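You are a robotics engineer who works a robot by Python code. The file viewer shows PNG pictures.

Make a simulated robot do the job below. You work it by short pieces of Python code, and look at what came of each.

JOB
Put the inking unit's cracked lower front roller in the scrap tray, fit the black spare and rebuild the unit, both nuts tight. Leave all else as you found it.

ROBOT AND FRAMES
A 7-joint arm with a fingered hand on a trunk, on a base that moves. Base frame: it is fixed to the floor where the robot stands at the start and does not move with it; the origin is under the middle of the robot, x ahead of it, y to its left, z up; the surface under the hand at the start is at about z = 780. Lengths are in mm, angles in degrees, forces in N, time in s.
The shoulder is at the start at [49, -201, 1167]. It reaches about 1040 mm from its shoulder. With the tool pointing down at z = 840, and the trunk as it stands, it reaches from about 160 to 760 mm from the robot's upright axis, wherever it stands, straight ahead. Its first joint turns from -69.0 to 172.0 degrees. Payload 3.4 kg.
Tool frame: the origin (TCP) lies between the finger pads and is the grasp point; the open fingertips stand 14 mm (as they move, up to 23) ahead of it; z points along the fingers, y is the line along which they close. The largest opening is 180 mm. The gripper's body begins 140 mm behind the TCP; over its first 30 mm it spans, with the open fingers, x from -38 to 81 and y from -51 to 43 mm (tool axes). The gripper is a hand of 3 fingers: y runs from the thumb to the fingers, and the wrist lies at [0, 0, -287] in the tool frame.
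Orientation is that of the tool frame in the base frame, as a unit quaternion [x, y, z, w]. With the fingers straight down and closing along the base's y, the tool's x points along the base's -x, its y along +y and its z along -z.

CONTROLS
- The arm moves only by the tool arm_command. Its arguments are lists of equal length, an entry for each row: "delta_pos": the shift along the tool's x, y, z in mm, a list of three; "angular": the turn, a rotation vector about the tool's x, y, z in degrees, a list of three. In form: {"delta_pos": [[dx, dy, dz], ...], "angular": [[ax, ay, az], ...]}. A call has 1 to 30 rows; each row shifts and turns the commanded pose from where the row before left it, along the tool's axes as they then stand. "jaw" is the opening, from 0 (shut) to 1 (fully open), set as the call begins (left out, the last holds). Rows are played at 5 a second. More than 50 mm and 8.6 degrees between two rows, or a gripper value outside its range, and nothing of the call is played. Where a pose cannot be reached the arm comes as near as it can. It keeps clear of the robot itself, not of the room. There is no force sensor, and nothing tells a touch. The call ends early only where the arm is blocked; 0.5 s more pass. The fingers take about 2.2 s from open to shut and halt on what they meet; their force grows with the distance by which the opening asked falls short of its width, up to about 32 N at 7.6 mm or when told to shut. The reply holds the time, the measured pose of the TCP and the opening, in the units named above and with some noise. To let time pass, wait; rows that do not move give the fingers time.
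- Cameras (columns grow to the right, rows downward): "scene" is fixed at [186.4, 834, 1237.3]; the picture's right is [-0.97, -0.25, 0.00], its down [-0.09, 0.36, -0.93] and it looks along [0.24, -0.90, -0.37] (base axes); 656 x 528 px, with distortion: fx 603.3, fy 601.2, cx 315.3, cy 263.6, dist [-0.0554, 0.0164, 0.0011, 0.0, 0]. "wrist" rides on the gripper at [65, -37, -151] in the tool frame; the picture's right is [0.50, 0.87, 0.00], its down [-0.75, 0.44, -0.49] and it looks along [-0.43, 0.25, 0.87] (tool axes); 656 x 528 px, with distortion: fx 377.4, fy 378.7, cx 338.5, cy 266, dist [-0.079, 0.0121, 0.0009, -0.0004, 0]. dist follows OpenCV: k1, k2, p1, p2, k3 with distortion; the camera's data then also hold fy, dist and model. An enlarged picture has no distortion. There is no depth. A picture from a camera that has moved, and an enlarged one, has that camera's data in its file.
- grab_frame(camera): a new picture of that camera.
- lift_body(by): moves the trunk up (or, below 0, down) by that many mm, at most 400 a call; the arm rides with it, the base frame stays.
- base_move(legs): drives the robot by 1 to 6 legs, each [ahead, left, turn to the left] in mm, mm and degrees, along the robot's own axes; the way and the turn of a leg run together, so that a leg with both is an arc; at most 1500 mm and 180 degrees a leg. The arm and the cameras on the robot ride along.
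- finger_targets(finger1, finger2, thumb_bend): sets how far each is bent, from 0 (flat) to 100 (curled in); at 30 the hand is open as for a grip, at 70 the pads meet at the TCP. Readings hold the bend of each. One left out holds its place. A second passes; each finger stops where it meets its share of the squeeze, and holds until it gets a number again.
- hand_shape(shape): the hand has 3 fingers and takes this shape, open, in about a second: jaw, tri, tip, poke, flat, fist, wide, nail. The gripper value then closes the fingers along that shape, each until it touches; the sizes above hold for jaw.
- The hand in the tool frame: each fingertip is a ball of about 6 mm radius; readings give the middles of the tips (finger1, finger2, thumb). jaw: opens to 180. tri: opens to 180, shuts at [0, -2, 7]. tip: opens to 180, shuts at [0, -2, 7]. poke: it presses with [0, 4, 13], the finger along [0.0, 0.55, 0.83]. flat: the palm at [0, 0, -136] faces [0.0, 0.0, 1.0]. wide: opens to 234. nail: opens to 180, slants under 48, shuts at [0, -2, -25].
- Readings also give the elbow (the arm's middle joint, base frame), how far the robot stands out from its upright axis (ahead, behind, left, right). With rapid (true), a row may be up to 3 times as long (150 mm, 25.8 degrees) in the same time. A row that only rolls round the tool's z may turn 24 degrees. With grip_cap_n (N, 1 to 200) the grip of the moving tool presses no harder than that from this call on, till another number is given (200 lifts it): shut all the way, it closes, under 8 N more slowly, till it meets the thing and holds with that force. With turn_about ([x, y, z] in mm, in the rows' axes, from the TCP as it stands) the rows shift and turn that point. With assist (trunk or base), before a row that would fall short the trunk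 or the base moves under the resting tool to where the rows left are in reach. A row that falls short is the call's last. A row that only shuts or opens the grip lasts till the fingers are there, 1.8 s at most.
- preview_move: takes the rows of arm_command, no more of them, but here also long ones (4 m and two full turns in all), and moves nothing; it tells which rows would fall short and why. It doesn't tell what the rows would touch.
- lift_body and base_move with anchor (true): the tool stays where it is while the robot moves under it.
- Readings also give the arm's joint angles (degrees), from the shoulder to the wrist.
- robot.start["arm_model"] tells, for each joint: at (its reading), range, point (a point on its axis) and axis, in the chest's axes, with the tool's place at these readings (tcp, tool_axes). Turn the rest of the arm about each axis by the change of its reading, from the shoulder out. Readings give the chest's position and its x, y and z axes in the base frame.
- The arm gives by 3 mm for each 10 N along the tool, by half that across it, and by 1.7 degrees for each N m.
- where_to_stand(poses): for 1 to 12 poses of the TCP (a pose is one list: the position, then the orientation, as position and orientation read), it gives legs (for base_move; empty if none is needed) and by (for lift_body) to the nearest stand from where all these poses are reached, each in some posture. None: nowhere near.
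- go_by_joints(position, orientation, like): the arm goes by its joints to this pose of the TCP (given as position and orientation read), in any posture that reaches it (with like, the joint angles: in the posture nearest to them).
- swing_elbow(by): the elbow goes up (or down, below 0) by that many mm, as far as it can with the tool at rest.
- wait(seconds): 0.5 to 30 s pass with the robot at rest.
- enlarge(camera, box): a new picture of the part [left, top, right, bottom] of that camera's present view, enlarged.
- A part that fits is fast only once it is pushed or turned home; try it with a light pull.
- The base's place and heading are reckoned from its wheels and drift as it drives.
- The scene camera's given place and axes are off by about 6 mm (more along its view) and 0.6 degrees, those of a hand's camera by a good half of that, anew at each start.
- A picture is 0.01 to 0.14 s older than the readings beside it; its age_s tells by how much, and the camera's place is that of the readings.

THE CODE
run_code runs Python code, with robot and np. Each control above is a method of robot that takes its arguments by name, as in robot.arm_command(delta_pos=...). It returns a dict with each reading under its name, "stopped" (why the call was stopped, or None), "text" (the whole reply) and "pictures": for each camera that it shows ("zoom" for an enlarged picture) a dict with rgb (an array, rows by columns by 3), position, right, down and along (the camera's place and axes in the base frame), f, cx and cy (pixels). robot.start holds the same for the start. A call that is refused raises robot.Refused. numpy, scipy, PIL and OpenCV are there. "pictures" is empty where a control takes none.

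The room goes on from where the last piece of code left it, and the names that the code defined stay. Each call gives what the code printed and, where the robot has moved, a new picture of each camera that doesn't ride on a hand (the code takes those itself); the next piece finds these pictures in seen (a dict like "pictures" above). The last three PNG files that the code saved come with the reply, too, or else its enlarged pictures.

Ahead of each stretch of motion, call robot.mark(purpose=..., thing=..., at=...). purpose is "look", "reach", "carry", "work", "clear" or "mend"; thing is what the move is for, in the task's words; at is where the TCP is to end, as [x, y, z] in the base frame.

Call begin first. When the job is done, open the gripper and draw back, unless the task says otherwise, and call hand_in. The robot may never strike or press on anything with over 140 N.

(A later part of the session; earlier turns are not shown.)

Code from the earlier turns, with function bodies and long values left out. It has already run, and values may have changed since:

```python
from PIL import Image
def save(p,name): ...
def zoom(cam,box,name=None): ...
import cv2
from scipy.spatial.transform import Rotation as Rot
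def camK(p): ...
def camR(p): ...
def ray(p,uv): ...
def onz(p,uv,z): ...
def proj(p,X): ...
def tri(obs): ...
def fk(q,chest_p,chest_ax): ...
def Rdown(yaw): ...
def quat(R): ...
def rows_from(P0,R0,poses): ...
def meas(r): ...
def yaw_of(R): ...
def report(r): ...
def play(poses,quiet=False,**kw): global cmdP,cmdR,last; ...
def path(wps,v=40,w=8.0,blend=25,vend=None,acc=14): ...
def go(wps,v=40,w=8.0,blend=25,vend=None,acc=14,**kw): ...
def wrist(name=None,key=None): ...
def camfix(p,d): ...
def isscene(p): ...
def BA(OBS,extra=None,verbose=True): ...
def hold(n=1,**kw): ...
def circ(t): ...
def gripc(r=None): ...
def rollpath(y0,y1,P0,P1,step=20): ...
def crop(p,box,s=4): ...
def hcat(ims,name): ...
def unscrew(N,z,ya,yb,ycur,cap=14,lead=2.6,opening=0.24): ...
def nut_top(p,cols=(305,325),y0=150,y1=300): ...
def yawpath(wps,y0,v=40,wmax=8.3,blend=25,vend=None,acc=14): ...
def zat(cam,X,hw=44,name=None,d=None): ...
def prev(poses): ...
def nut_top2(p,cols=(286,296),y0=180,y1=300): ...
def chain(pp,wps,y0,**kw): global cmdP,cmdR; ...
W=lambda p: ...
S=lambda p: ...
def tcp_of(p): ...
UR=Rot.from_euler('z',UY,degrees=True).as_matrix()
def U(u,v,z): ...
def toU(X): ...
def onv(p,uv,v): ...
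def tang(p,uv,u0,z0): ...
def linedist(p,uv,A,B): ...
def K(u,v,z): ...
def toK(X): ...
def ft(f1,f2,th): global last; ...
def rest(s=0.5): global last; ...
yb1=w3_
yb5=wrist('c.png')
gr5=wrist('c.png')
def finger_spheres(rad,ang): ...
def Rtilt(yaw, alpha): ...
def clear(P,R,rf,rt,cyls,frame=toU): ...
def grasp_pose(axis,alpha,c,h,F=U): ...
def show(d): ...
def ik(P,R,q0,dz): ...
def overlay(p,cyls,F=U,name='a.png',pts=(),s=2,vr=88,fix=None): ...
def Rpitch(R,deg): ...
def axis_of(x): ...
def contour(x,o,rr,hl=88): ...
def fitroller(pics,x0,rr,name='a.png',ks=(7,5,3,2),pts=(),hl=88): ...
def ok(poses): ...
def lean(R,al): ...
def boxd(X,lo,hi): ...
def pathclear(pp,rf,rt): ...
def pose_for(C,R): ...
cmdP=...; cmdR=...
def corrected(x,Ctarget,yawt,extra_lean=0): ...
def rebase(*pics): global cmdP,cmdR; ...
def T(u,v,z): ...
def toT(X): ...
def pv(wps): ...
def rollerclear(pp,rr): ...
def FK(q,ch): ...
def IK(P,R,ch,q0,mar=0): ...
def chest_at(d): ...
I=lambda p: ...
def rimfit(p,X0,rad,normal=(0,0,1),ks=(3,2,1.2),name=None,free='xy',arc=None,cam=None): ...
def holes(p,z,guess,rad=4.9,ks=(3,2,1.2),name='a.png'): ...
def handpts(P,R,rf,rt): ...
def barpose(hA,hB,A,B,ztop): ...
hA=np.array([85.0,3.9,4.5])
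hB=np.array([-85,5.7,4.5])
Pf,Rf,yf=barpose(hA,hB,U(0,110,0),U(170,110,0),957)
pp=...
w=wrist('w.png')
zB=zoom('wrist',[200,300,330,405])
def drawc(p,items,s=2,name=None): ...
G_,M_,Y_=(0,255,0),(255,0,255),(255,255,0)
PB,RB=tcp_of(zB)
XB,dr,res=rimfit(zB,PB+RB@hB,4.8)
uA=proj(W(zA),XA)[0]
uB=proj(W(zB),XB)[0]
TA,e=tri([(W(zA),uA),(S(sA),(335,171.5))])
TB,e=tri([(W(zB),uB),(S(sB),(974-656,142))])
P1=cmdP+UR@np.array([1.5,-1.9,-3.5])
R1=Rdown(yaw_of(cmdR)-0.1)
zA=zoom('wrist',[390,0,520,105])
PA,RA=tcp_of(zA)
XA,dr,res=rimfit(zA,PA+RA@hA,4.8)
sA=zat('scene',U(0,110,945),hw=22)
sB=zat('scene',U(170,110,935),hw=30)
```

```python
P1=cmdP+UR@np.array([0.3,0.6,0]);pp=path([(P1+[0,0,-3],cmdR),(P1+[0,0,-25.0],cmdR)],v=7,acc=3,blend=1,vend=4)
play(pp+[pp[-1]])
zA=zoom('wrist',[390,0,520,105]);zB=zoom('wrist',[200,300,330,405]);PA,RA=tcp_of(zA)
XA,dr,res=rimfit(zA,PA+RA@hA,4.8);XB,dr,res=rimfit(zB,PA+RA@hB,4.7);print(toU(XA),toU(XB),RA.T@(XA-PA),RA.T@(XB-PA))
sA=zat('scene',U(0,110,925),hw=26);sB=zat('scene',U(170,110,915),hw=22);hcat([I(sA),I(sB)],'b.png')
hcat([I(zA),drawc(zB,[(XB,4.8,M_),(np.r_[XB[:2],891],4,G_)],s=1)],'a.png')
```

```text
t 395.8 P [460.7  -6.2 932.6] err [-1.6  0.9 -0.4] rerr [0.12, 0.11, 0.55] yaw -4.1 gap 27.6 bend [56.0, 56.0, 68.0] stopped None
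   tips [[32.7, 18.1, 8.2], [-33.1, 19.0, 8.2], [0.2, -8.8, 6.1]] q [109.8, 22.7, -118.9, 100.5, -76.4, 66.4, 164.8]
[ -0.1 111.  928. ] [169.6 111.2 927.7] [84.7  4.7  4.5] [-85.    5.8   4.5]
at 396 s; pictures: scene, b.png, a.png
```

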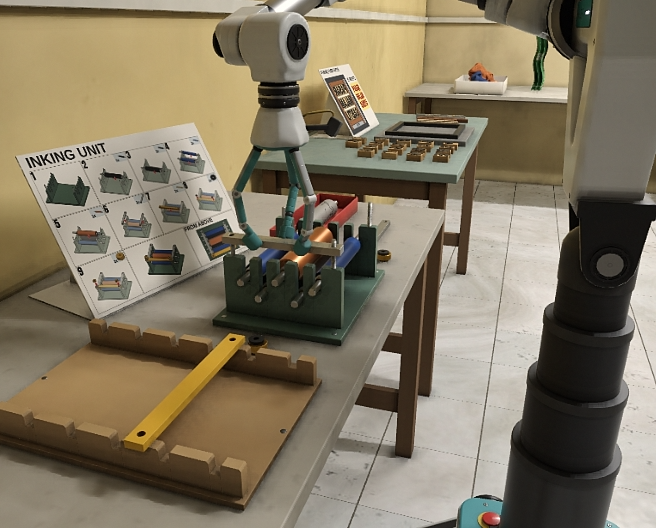

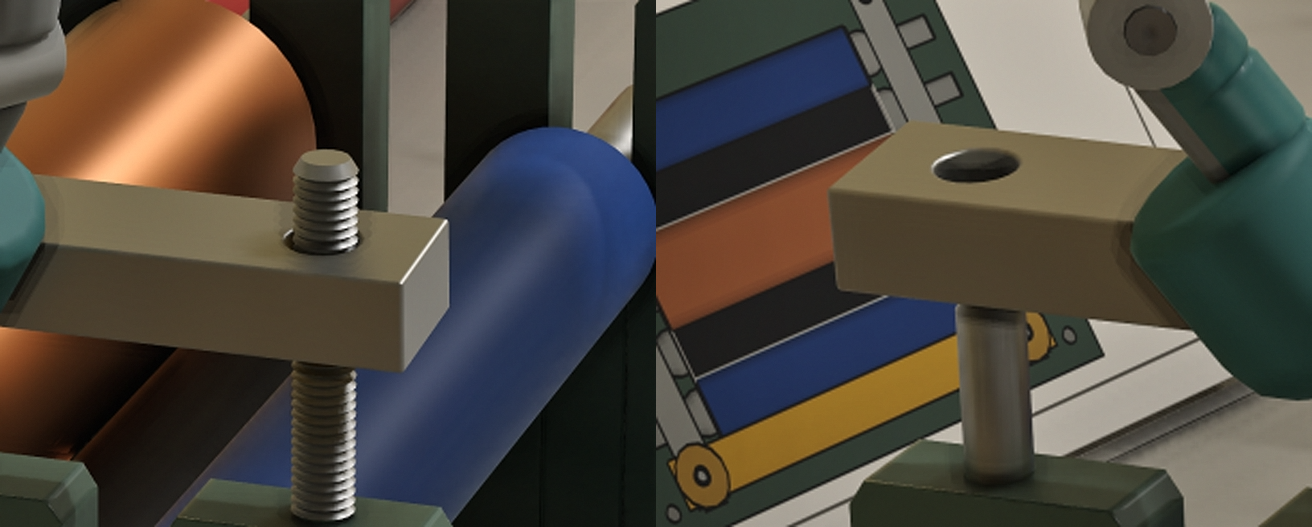

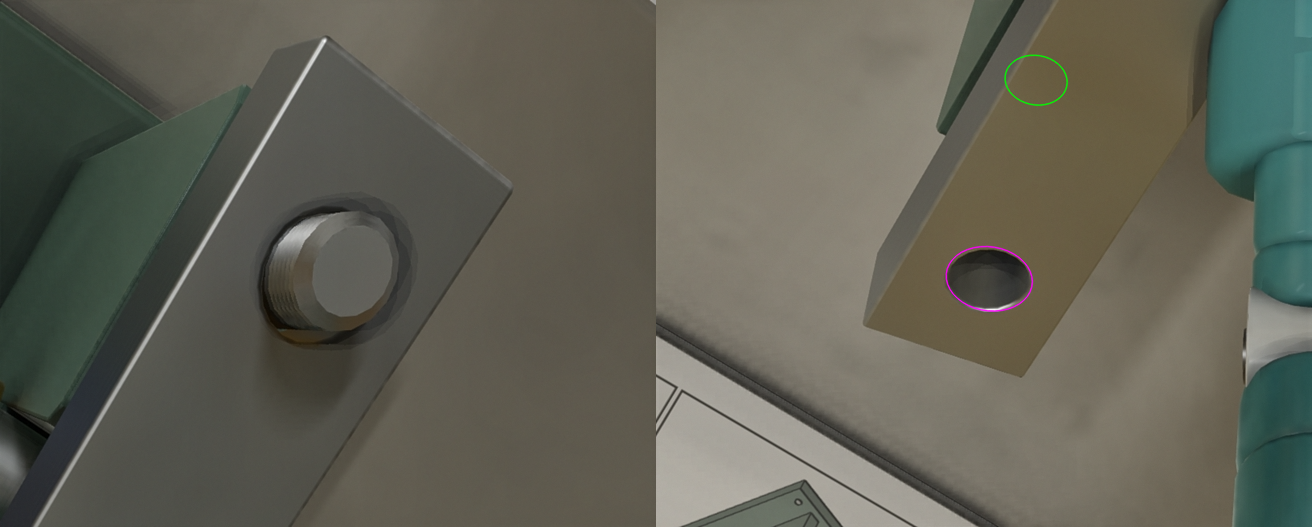

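```python
Qz=Rot.from_euler('z',-0.15,degrees=True).as_matrix();A_=np.r_[XA[:2],cmdP[2]];P1=A_+Qz@(cmdP-A_);R1=Qz@cmdR
pp=path([(P1+[0,0,-3],R1),(P1+[0,0,-25.0],R1)],v=6,acc=3,blend=1,vend=3)
play(pp+[pp[-1]])
w=wrist('w.png')
sA=zat('scene',U(0,110,905),hw=26);sB=zat('scene',U(170,110,905),hw=26);hcat([I(sA),I(sB)],'b.png');print(toU(tcp_of(w)[0]))
```

```text
t 397.3 P [459.8  -5.8 908.6] err [-2.5  1.5  0.6] rerr [0.24, 0.22, 0.13] yaw -4.7 gap 27.1 bend [56.0, 56.0, 68.0] stopped None
   tips [[32.7, 18.1, 8.2], [-33.1, 19.0, 8.2], [0.2, -8.8, 6.1]] q [107.8, 22.3, -120.0, 100.1, -78.3, 64.7, 165.8]
[ 84.5 103.9 908.8]
at 397 s; pictures: scene, w.png, b.png
```

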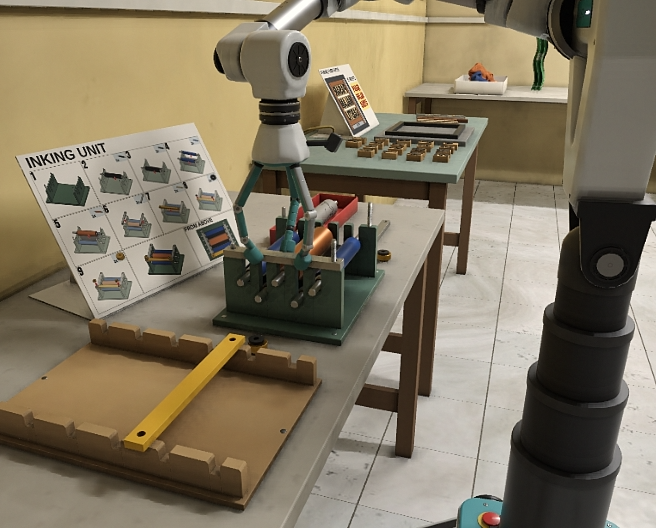

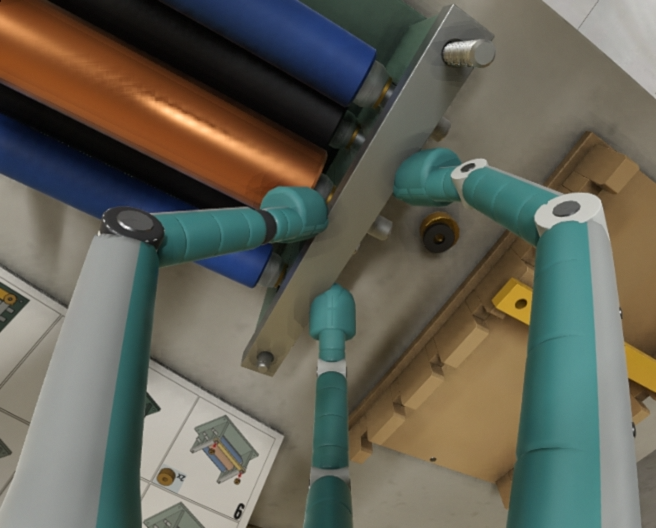

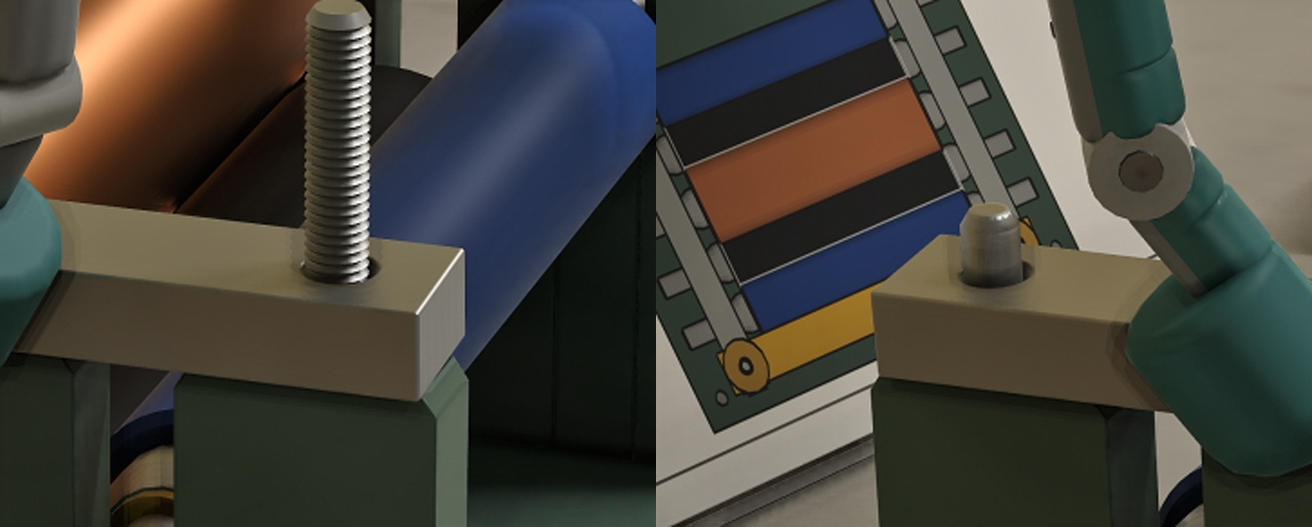

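```python
P_,R_=tcp_of(gr5);HR=holes(gr5,792.3,[P_+R_@np.array([-85,5,3.5]),P_+R_@np.array([85,5,3.5])],ks=(6,4,3,2,1.2),name='b.png')
Cb=(HR[0]+HR[1])/2;ang=np.degrees(np.arctan2(*(HR[0]-HR[1])[[1,0]]));print(Cb,ang)
assert abs(np.linalg.norm(HR[1]-HR[0])-170)<2.5
Rg=Rdown(ang);Pt=Cb-Rg@np.array([0,4.5,4.3])
robot.mark(purpose='clear',thing='near grey bar',at=(cmdP+[0,0,40]).tolist())
ft(50,50,64)
robot.mark(purpose='reach',thing='far grey bar',at=Pt.tolist())
pp=path([(cmdP+[0,0,30],cmdR),(U(85,40,968),Rdown(8)),(U(80,-140,968),Rdown(42)),(np.r_[Pt[:2]+[8,40],925],Rdown(ang-10)),(np.r_[Pt[:2],838],Rg)],v=44,w=8.3,acc=10,blend=25)
print(len(pp),pathclear(pp,52,20));assert ok(pp+[(Pt,Rg)])
play(pp+[pp[-1]])
w=wrist('w.png');H=holes(w,792.3,HR,ks=(5,3,2,1.2))
```

```text
[ 395.  -393.3  792.3] U [  46.3 -286.   792.3] tool [-86.1   3.9   3.3] -0.33 0.1
[ 383.3 -562.8  792.3] U [  46.4 -456.   792.3] tool [83.8  3.4  3.7] -0.24 0.06
  len 169.9 ang -93.95 tcp [ 392.7 -479.4  795.8]
[ 389.2 -478.   792.3] 86.0518930303912
t 398.5 P [459.6  -6.2 908.4] err [-2.7  1.1  0.4] rerr [0.13, 0.34, 0.13] yaw -4.7 gap 48.7 bend [50.0, 50.0, 64.0] stopped None
   tips [[45.0, 25.9, 6.6], [-45.6, 25.5, 8.2], [-0.5, -20.1, 7.1]] q [107.8, 22.3, -120.0, 100.1, -78.3, 64.7, 165.9]
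17 (np.float64(7.0), 'plateL', 0)
t 402.6 P [ 397.6 -478.3  835.8] err [ 3.9  0.  -2.2] rerr [-0.01, -0.16, 0.14] yaw 86.2 gap 48.7 bend [50.0, 50.0, 64.0] stopped None
   tips [[45.0, 25.9, 6.6], [-45.6, 25.5, 8.2], [-0.5, -20.1, 7.1]] q [107.6, 86.9, -126.1, 100.5, -93.4, 69.8, 17.8]
[ 394.2 -393.7  792.3] U [  45.5 -286.5  792.3] tool [-83.4   8.8  45.6] -0.27 0.08
[ 382.5 -563.2  792.3] U [  45.7 -456.4  792.3] tool [86.5  8.8 45.7] -0.26 0.06
  len 169.9 ang -93.92 tcp [ 397.2 -477.4  838. ]
at 403 s; pictures: scene, b.png, w.png, a.png
```

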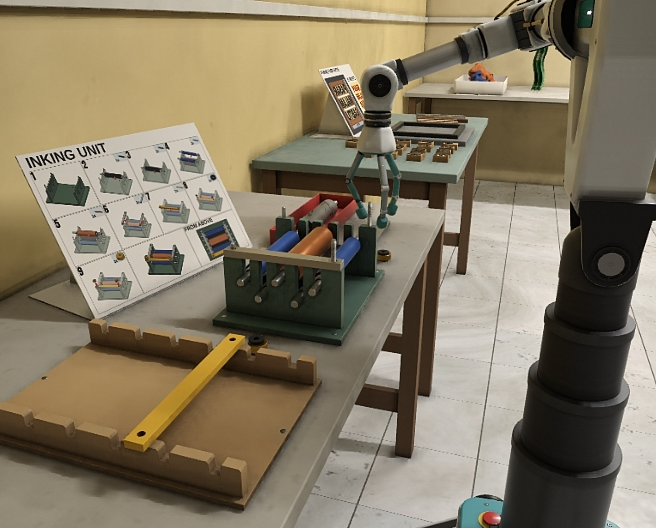

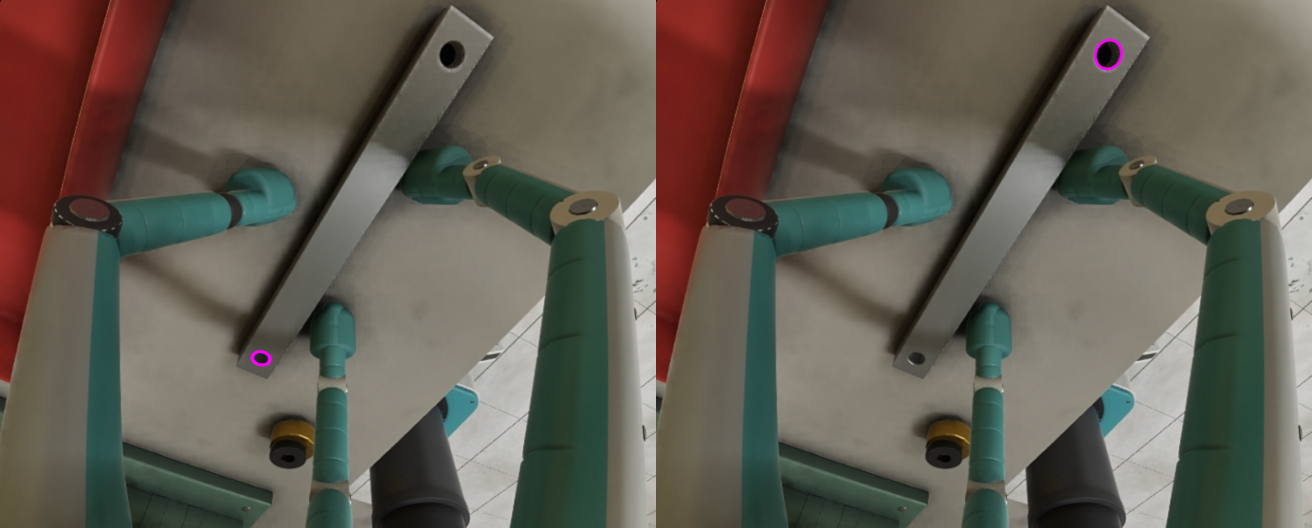

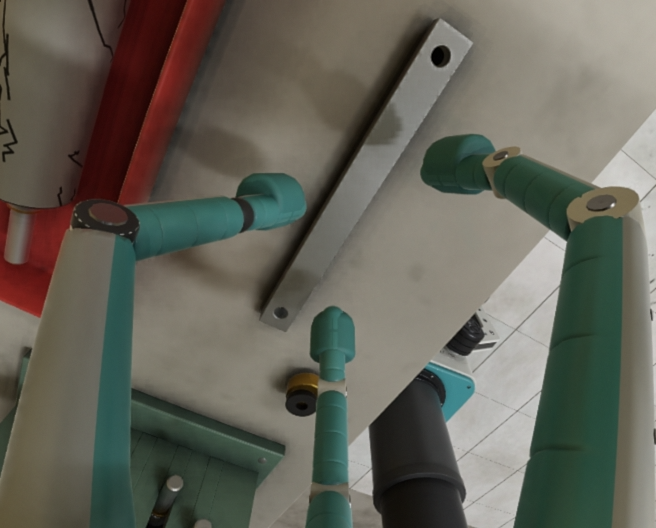

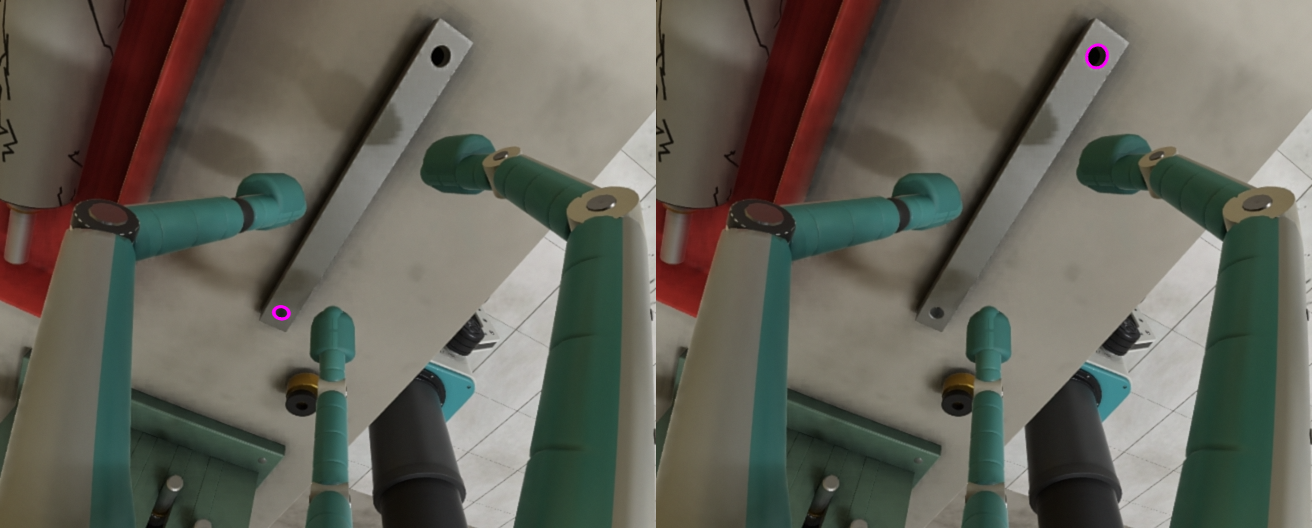

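```python
Pg=cmdP+cmdR@np.array([1.5,4.3,41.0]);Rg=Rdown(ang-0.1)
pp=path([(Pg+[0,0,20],Rg),(Pg,Rg)],v=16,vend=4,acc=8,blend=8);assert ok(pp)
play(pp+[pp[-1]])
w=wrist('w.png');H=holes(w,792.3,H);P,R=tcp_of(w);c_=R.T@((H[0]+H[1])/2-P);print(c_)
if abs(c_[0])<3 and 2.5<c_[1]<6.5 and 3.6<c_[2]<5.3 and abs(np.linalg.norm(H[1]-H[0])-170)<1:
    ft(57.5,57.5,78);rest(1.0)
    w0=wrist('w.png');H=holes(w0,792.3,H)
```

```text
t 403.9 P [ 390.  -478.2  796.7] err [ 0.7  1.3 -0.3] rerr [-0.01, -0.16, 0.24] yaw 86.2 gap 48.7 bend [50.0, 50.0, 64.0] stopped None
   tips [[45.0, 25.9, 6.6], [-45.6, 25.5, 8.2], [-0.5, -20.1, 7.1]] q [102.8, 85.3, -127.9, 98.9, -94.0, 63.2, 18.2]
[ 395.2 -393.9  792.3] U [  46.5 -286.7  792.3] tool [-84.    1.5   4.3] -0.3 0.08
[ 383.4 -562.8  792.3] U [  46.5 -456.   792.3] tool [85.2  1.5  4.9] -0.22 0.04
  len 169.3 ang -93.97 tcp [ 390.8 -477.9  796.9]
[0.6 1.5 4.6]
at 404 s; pictures: scene, w.png, a.png
```

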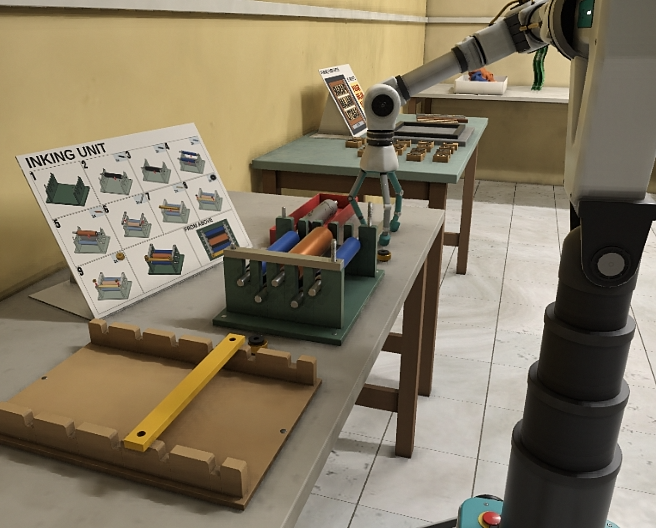

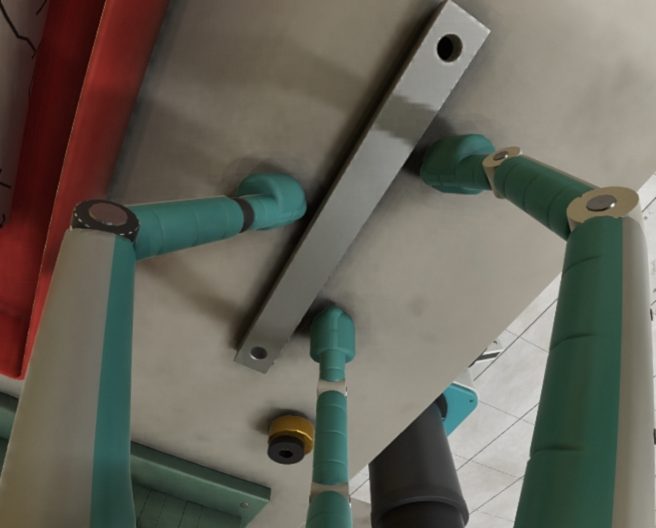

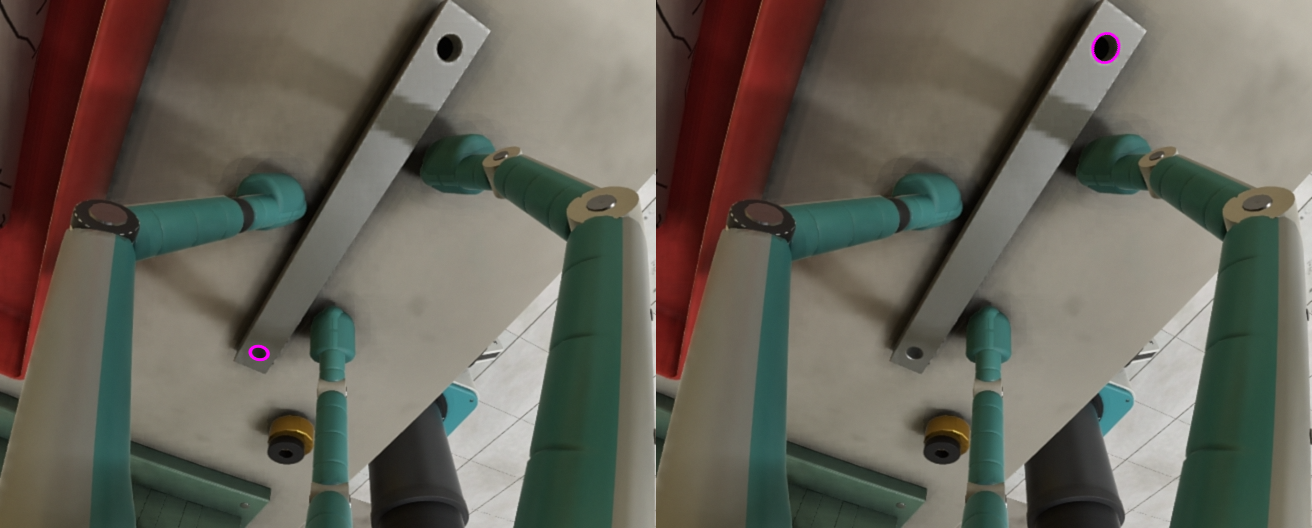

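```python
ft(59.5,59.5,78);rest(1.0)
w0=wrist('w.png');H=holes(w0,792.3,H)
```

```text
t 405.0 P [ 389.3 -479.   795.6] err [ 0.   0.5 -1.4] rerr [0.0, 0.0, 0.24] yaw 86.2 gap 25.5 bend [57.0, 57.0, 67.0] stopped None
   tips [[30.0, 18.9, 7.6], [-29.8, 18.0, 7.4], [-0.4, -8.1, 3.9]] q [102.8, 85.3, -127.9, 99.0, -94.0, 63.3, 18.2]
t 406.0 P [ 389.6 -479.   795.7] err [ 0.3  0.5 -1.3] rerr [0.0, 0.0, 0.24] yaw 86.2 gap 25.4 bend [57.0, 57.0, 67.0] stopped None
   tips [[29.3, 18.6, 8.7], [-29.8, 18.0, 7.4], [0.2, -9.4, 4.2]] q [102.8, 85.3, -127.9, 98.9, -93.9, 63.3, 18.2]
[ 391.9 -392.9  792.3] U [  43.2 -285.9  792.3] tool [-84.9   4.2   4.4] -0.28 0.08
[ 384.4 -561.6  792.3] U [  47.4 -454.7  792.3] tool [83.9 -0.1  4.9] 0.26 0.16
  len 168.8 ang -92.53 tcp [ 390.2 -477.9  797. ]
at 406 s; pictures: scene, w.png, a.png
```

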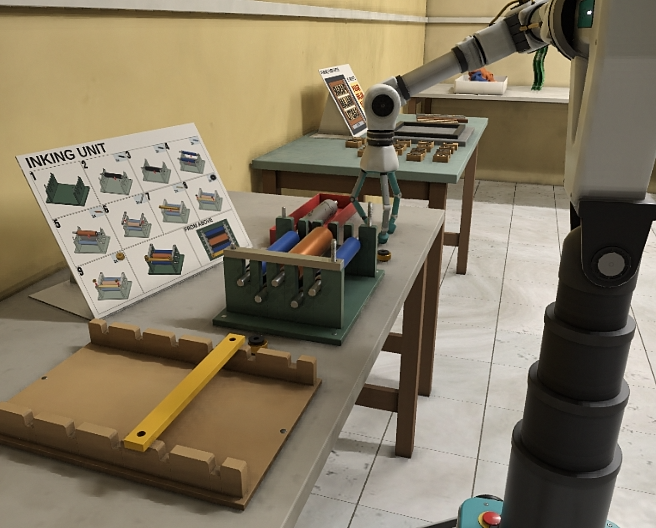

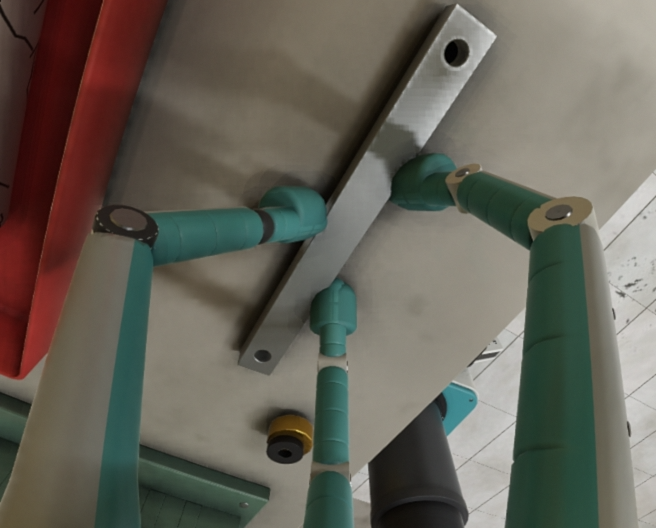

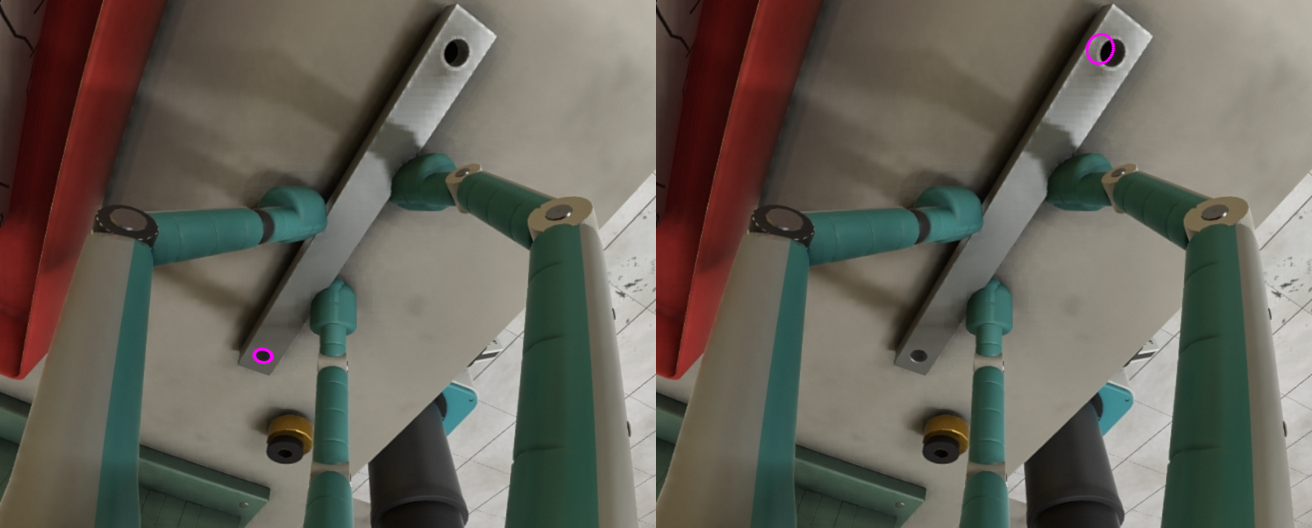

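```python
H=holes(w0,792.3,[onz(W(w0),(262,356),792.3),onz(W(w0),(456,53),792.3)],name=None)
robot.mark(purpose='carry',thing='far grey bar',at=U(85,-114,908).tolist())
pp=path([(cmdP+[0,0,50],cmdR)],v=18,acc=5,vend=14);assert ok(pp)
play(pp+[pp[-1]])
w=wrist('w.png');P,R=tcp_of(w);P0,R0=tcp_of(w0)
G=[P+R@(R0.T@(h-P0)) for h in H];H2=holes(w,np.mean([g[2] for g in G]),G)
```

```text
[ 391.8 -392.9  792.3] U [  43.1 -285.9  792.3] tool [-84.9   4.3   4.4] -0.3 0.08
[ 379.4 -562.7  792.3] U [  42.5 -456.1  792.3] tool [85.3  4.8  5. ] -0.22 0.05
  len 170.2 ang -94.18 tcp [ 390.2 -477.9  797. ]
t 407.5 P [ 391.1 -477.1  845.6] err [ 1.8  2.4 -1.4] rerr [-0.01, -0.32, 0.24] yaw 86.2 gap 25.0 bend [57.0, 57.0, 67.0] stopped None
   tips [[29.8, 17.2, 8.6], [-29.3, 17.0, 8.7], [-0.4, -9.7, 5.0]] q [106.1, 88.7, -122.7, 102.3, -94.2, 71.8, 18.0]
[ 391.7 -392.6  842.7] U [  43.  -285.6  842.7] tool [-84.6   4.2   4.5] -0.33 0.09
[ 381.3 -562.2  842.7] U [  44.3 -455.5  842.7] tool [85.3  2.8  4.8] -0.06 0.05
  len 169.9 ang -93.51 tcp [ 390.  -477.3  847.4]
at 407 s; pictures: scene, w.png, a.png
```

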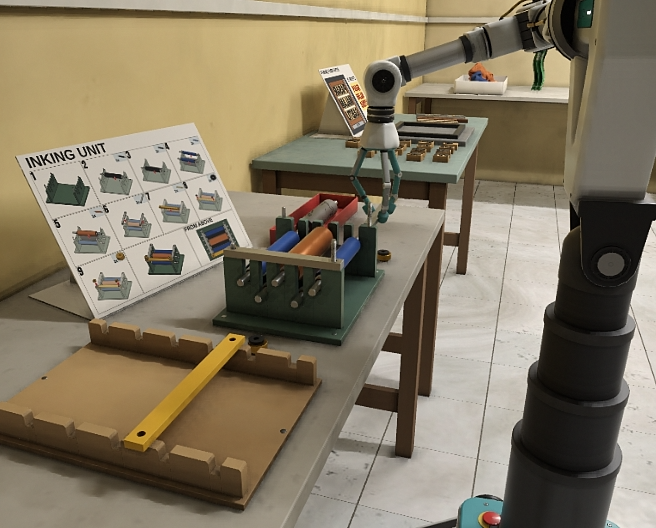

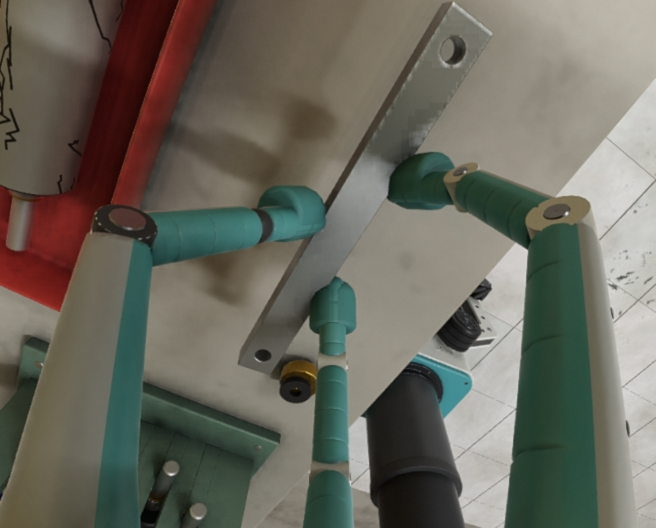

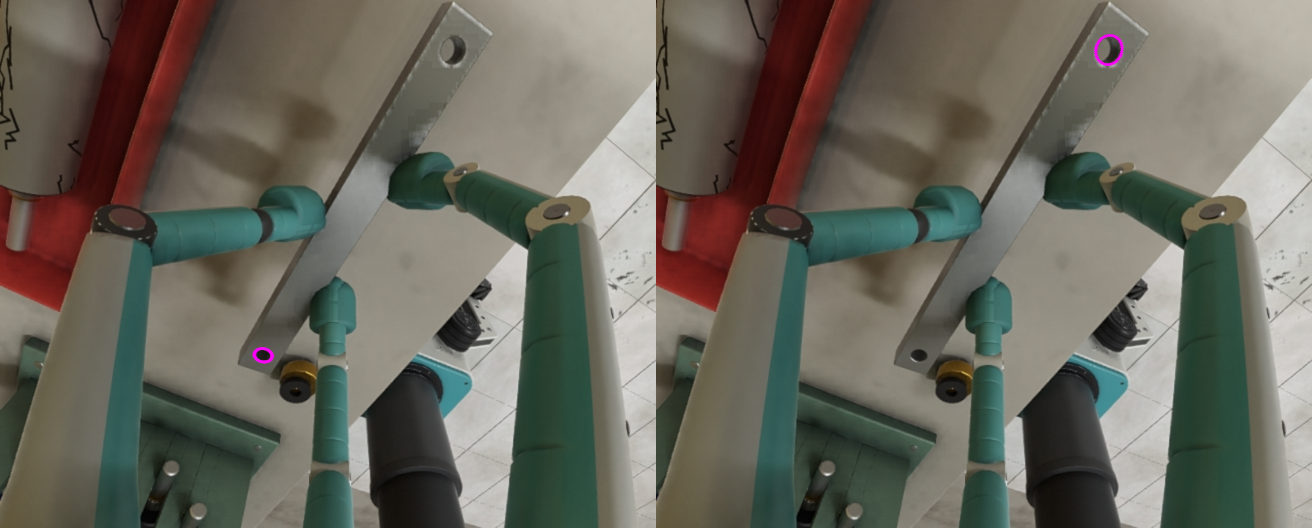

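```python
hA=np.array([85.3,3.0,4.7]);hB=np.array([-84.6,4.2,4.7])
Pf,Rf,yf=barpose(hA,hB,U(0,-110,0),U(170,-110,0),957.5);print(toU(Pf),yf)
pp=path([(np.array([398,-450,940.]),Rdown(62)),(np.array([425,-330,980.]),Rdown(22)),(Pf+[0,-4,14],Rf),(Pf,Rf)],v=34,w=8.2,acc=9,blend=22,vend=5);print(len(pp),pathclear(pp,36,9));assert ok(pp+[(Pf-[0,0,54],Rf)])
dm=min(boxd(np.array([toU(P_+R_@np.array([x_,4,17])) for x_ in np.linspace(-98,98,30)]),(-14,-124,780),(14,-96,938)).min() for P_,R_ in pp);print(dm)
play(pp+[pp[-1]])
w=wrist('w.png')
zA=zoom('wrist',[390,0,520,105]);zB=zoom('wrist',[200,300,330,405]);PA,RA=tcp_of(zA)
XA,dr,res=rimfit(zA,PA+RA@hA,4.8);XB,dr,res=rimfit(zB,PA+RA@hB,4.7);print(toU(XA),toU(XB),RA.T@(XA-PA),RA.T@(XB-PA))
sA=zat('scene',U(0,-110,945),hw=22);sB=zat('scene',U(170,-110,935),hw=26);hcat([I(sA),I(sB)],'b.png')
drawc(zA,[(XA,4.8,M_),(XA-[0,0,12.3],4.3,M_),(np.r_[XA[:2],891],4,G_),(np.r_[XA[:2],936.5],4,G_),(np.r_[XA[:2],937.7],2.5,G_)],name='a.png');
```

```text
[  85.3 -113.6  962.2] -4.374672113918621
15 (np.float64(37.4), 'stud2', 14)
7.2000000000000455
t 410.9 P [ 446.8 -222.6  960.8] err [ 1.   1.3 -1.4] rerr [0.22, -0.12, 0.13] yaw -4.2 gap 24.3 bend [58.0, 58.0, 67.0] stopped None
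   tips [[28.6, 17.1, 9.5], [-29.3, 17.0, 8.7], [-0.4, -9.7, 5.0]] q [106.0, 58.8, -108.8, 111.8, -85.7, 81.1, 145.7]
[  -0.2 -109.6  957.6] [ 170.  -108.6  957.8] [85.   2.5  4.7] [-85.2   4.6   4.7]
at 411 s; pictures: scene, w.png, b.png, a.png
```

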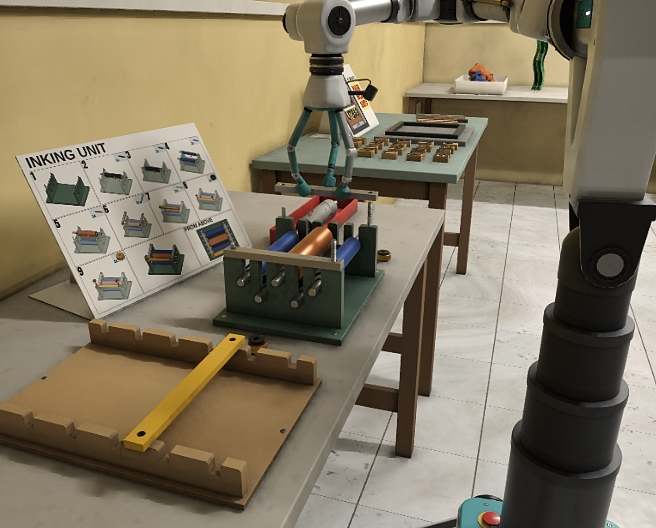

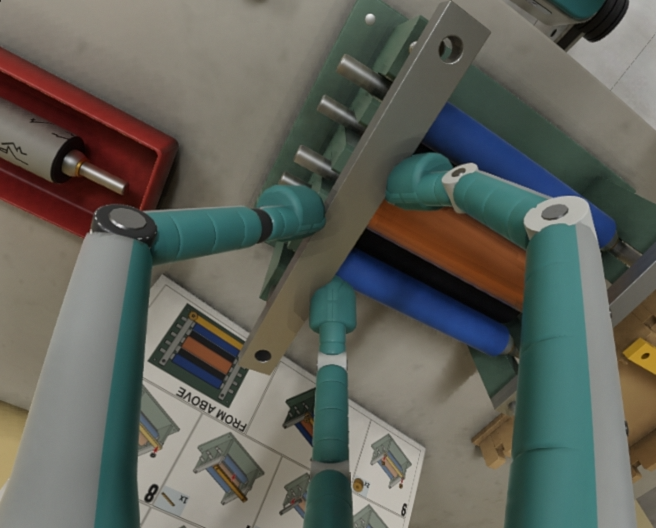

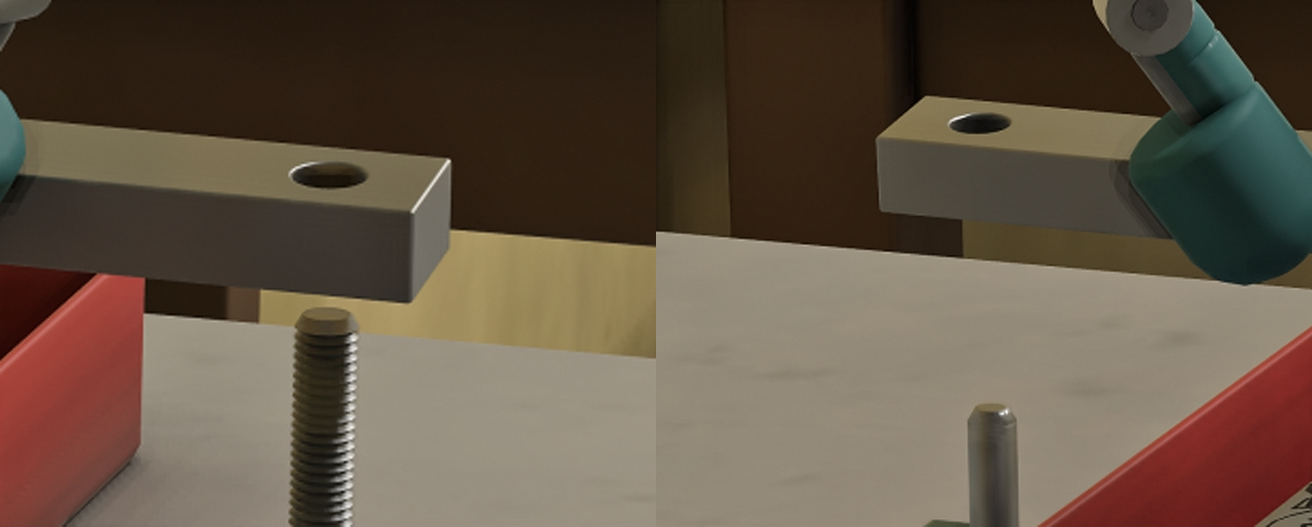

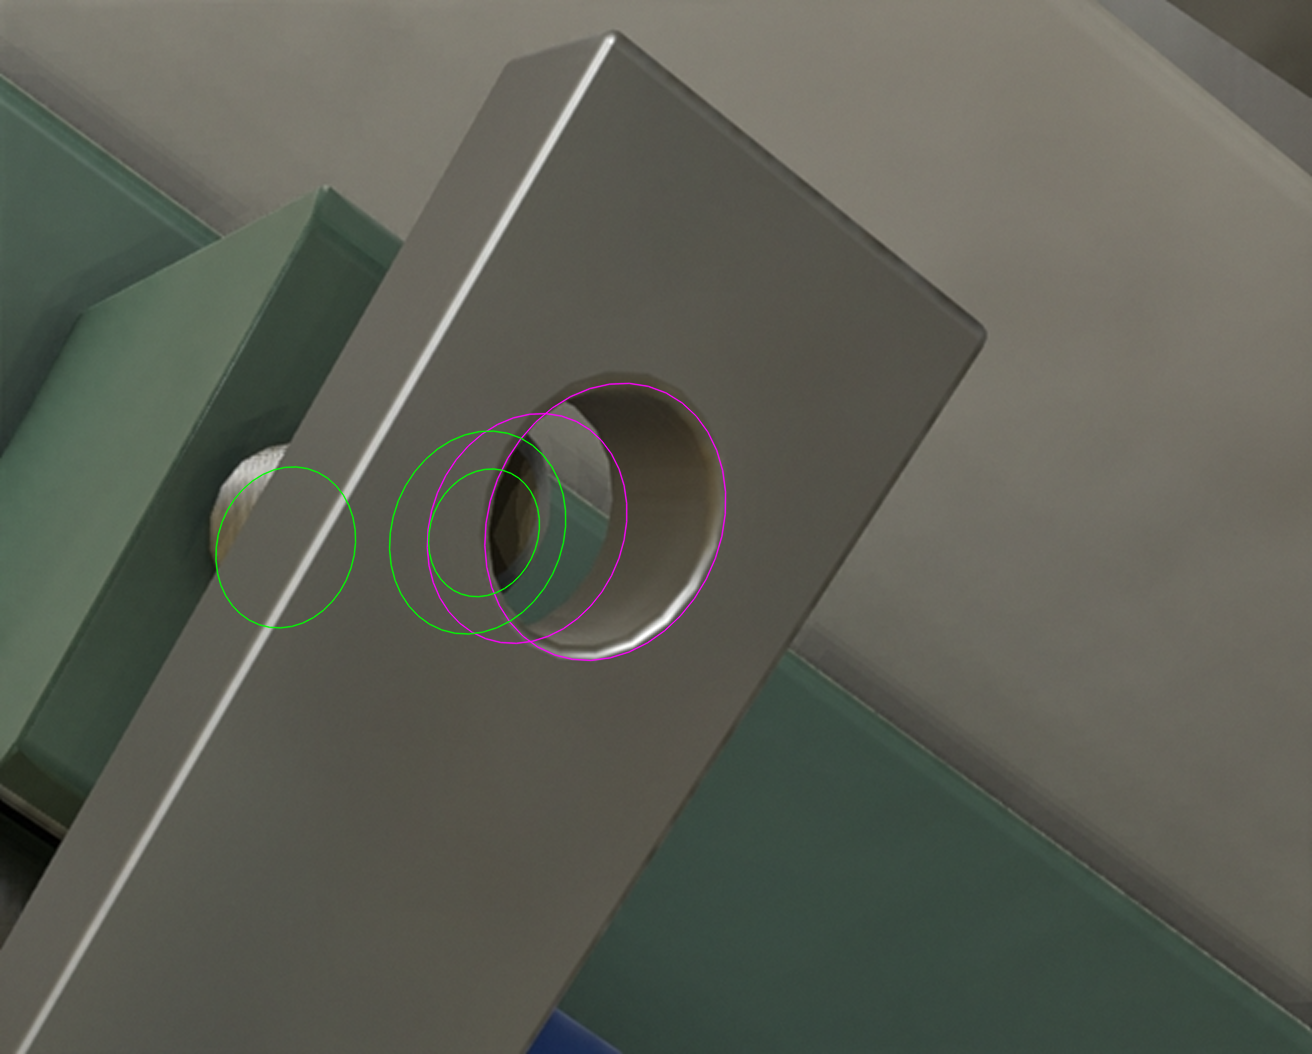

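```python
Qz=Rot.from_euler('z',-0.6,degrees=True).as_matrix();A_=np.r_[XA[:2],cmdP[2]];P1=A_+Qz@(cmdP-A_)+UR@np.array([-0.3,-0.2,0]);R1=Qz@cmdR
P0_=cmdP+UR@np.array([-0.3,-0.2,0])
pp=path([(P0_+[0,0,-12],cmdR),(P1+[0,0,-29.5],R1)],v=6,acc=3,blend=1,vend=4)
play(pp+[pp[-1]])
zA=zoom('wrist',[390,0,520,105]);zB=zoom('wrist',[200,300,330,405]);PA,RA=tcp_of(zA)
XA,dr,res=rimfit(zA,PA+RA@hA,4.8);XB,dr,res=rimfit(zB,PA+RA@hB,4.7);print(toU(XA),toU(XB),RA.T@(XA-PA),RA.T@(XB-PA))
sA=zat('scene',U(0,-110,925),hw=24);sB=zat('scene',U(170,-110,915),hw=22);hcat([I(sA),I(sB)],'b.png')
hcat([I(zA),drawc(zB,[(XB,4.8,M_),(np.r_[XB[:2],891],4,G_)],s=1)],'a.png')
```

```text
t 412.4 P [ 445.4 -224.1  931.5] err [ 0.   0.9 -1.2] rerr [-0.12, -0.22, 0.27] yaw -4.7 gap 24.3 bend [58.0, 58.0, 67.0] stopped None
   tips [[28.6, 17.1, 9.5], [-29.3, 17.0, 8.7], [-0.4, -9.7, 5.0]] q [103.2, 58.4, -109.7, 111.7, -88.6, 78.7, 146.8]
[   0.  -108.7  927.3] [ 170.1 -110.1  927.7] [85.1  3.   4.7] [-85.    4.3   4.7]
at 412 s; pictures: scene, b.png, a.png
```

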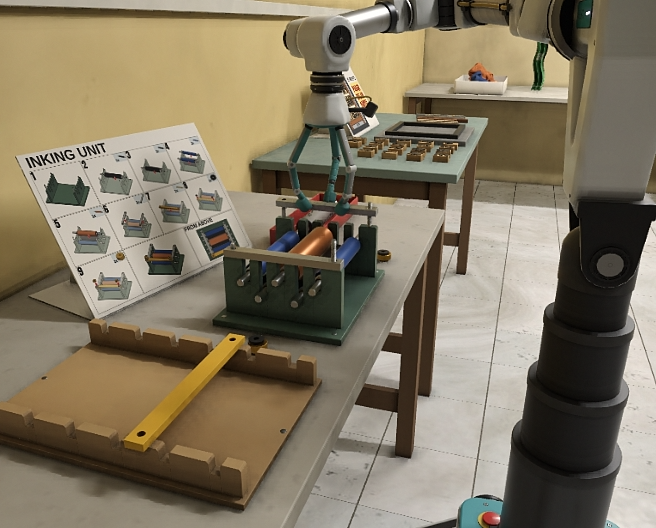

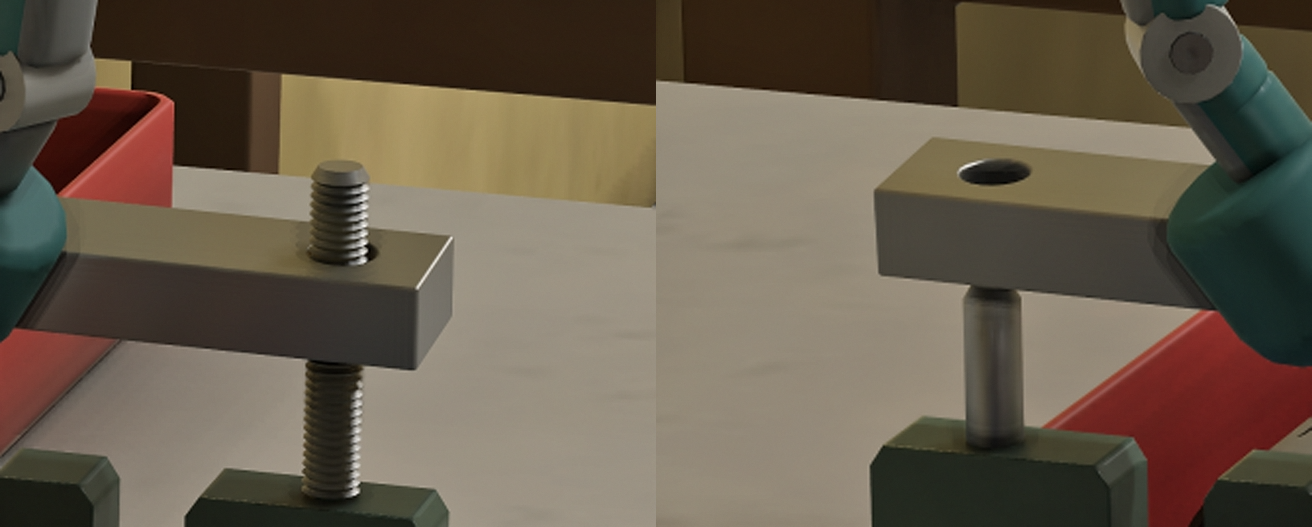

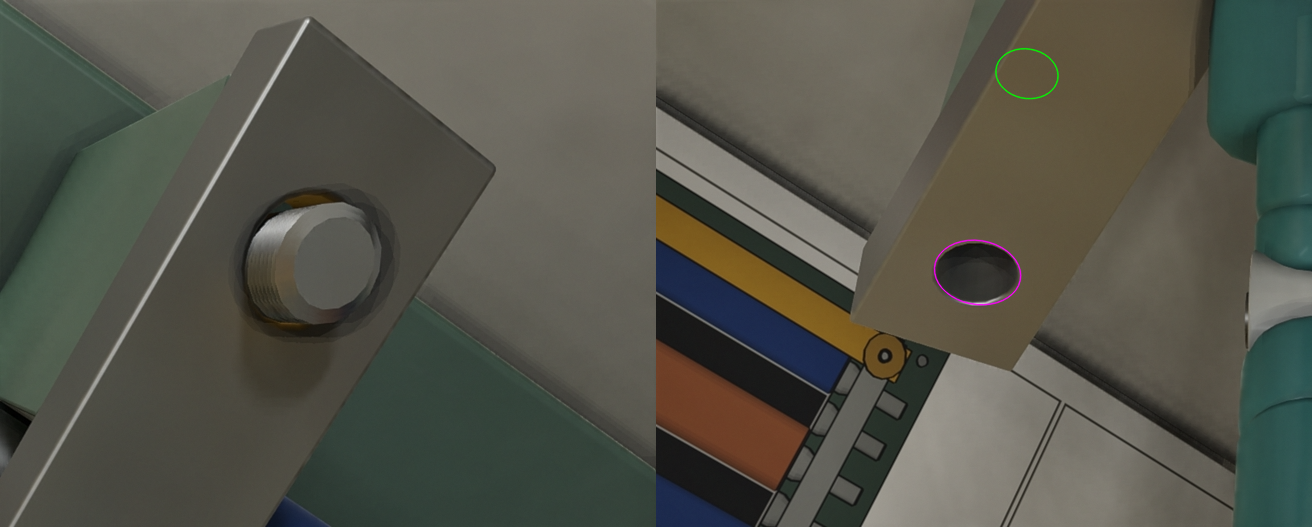

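```python
P1=cmdP+UR@np.array([0.5,0,0])
pp=path([(P1+[0,0,-3],cmdR),(P1+[0,0,-24.5],cmdR)],v=6,acc=3,blend=1,vend=3)
play(pp+[pp[-1]])
w=wrist('w.png')
sA=zat('scene',U(0,-110,905),hw=24);sB=zat('scene',U(170,-110,905),hw=24);hcat([I(sA),I(sB)],'b.png');print(toU(tcp_of(w)[0]))
hcat([I(yb1),I(yb5)],'a.png')
```

```text
t 413.7 P [ 445.3 -222.5  908.6] err [-0.6  2.5  0.4] rerr [-0.12, -0.22, 0.27] yaw -4.7 gap 24.4 bend [58.0, 58.0, 66.0] stopped None
   tips [[29.3, 16.0, 8.9], [-29.3, 17.0, 8.7], [-0.4, -9.7, 5.0]] q [100.8, 57.9, -110.3, 111.1, -90.5, 76.6, 147.1]
[  83.4 -112.2  908.8]
at 414 s; pictures: scene, w.png, b.png, a.png
```

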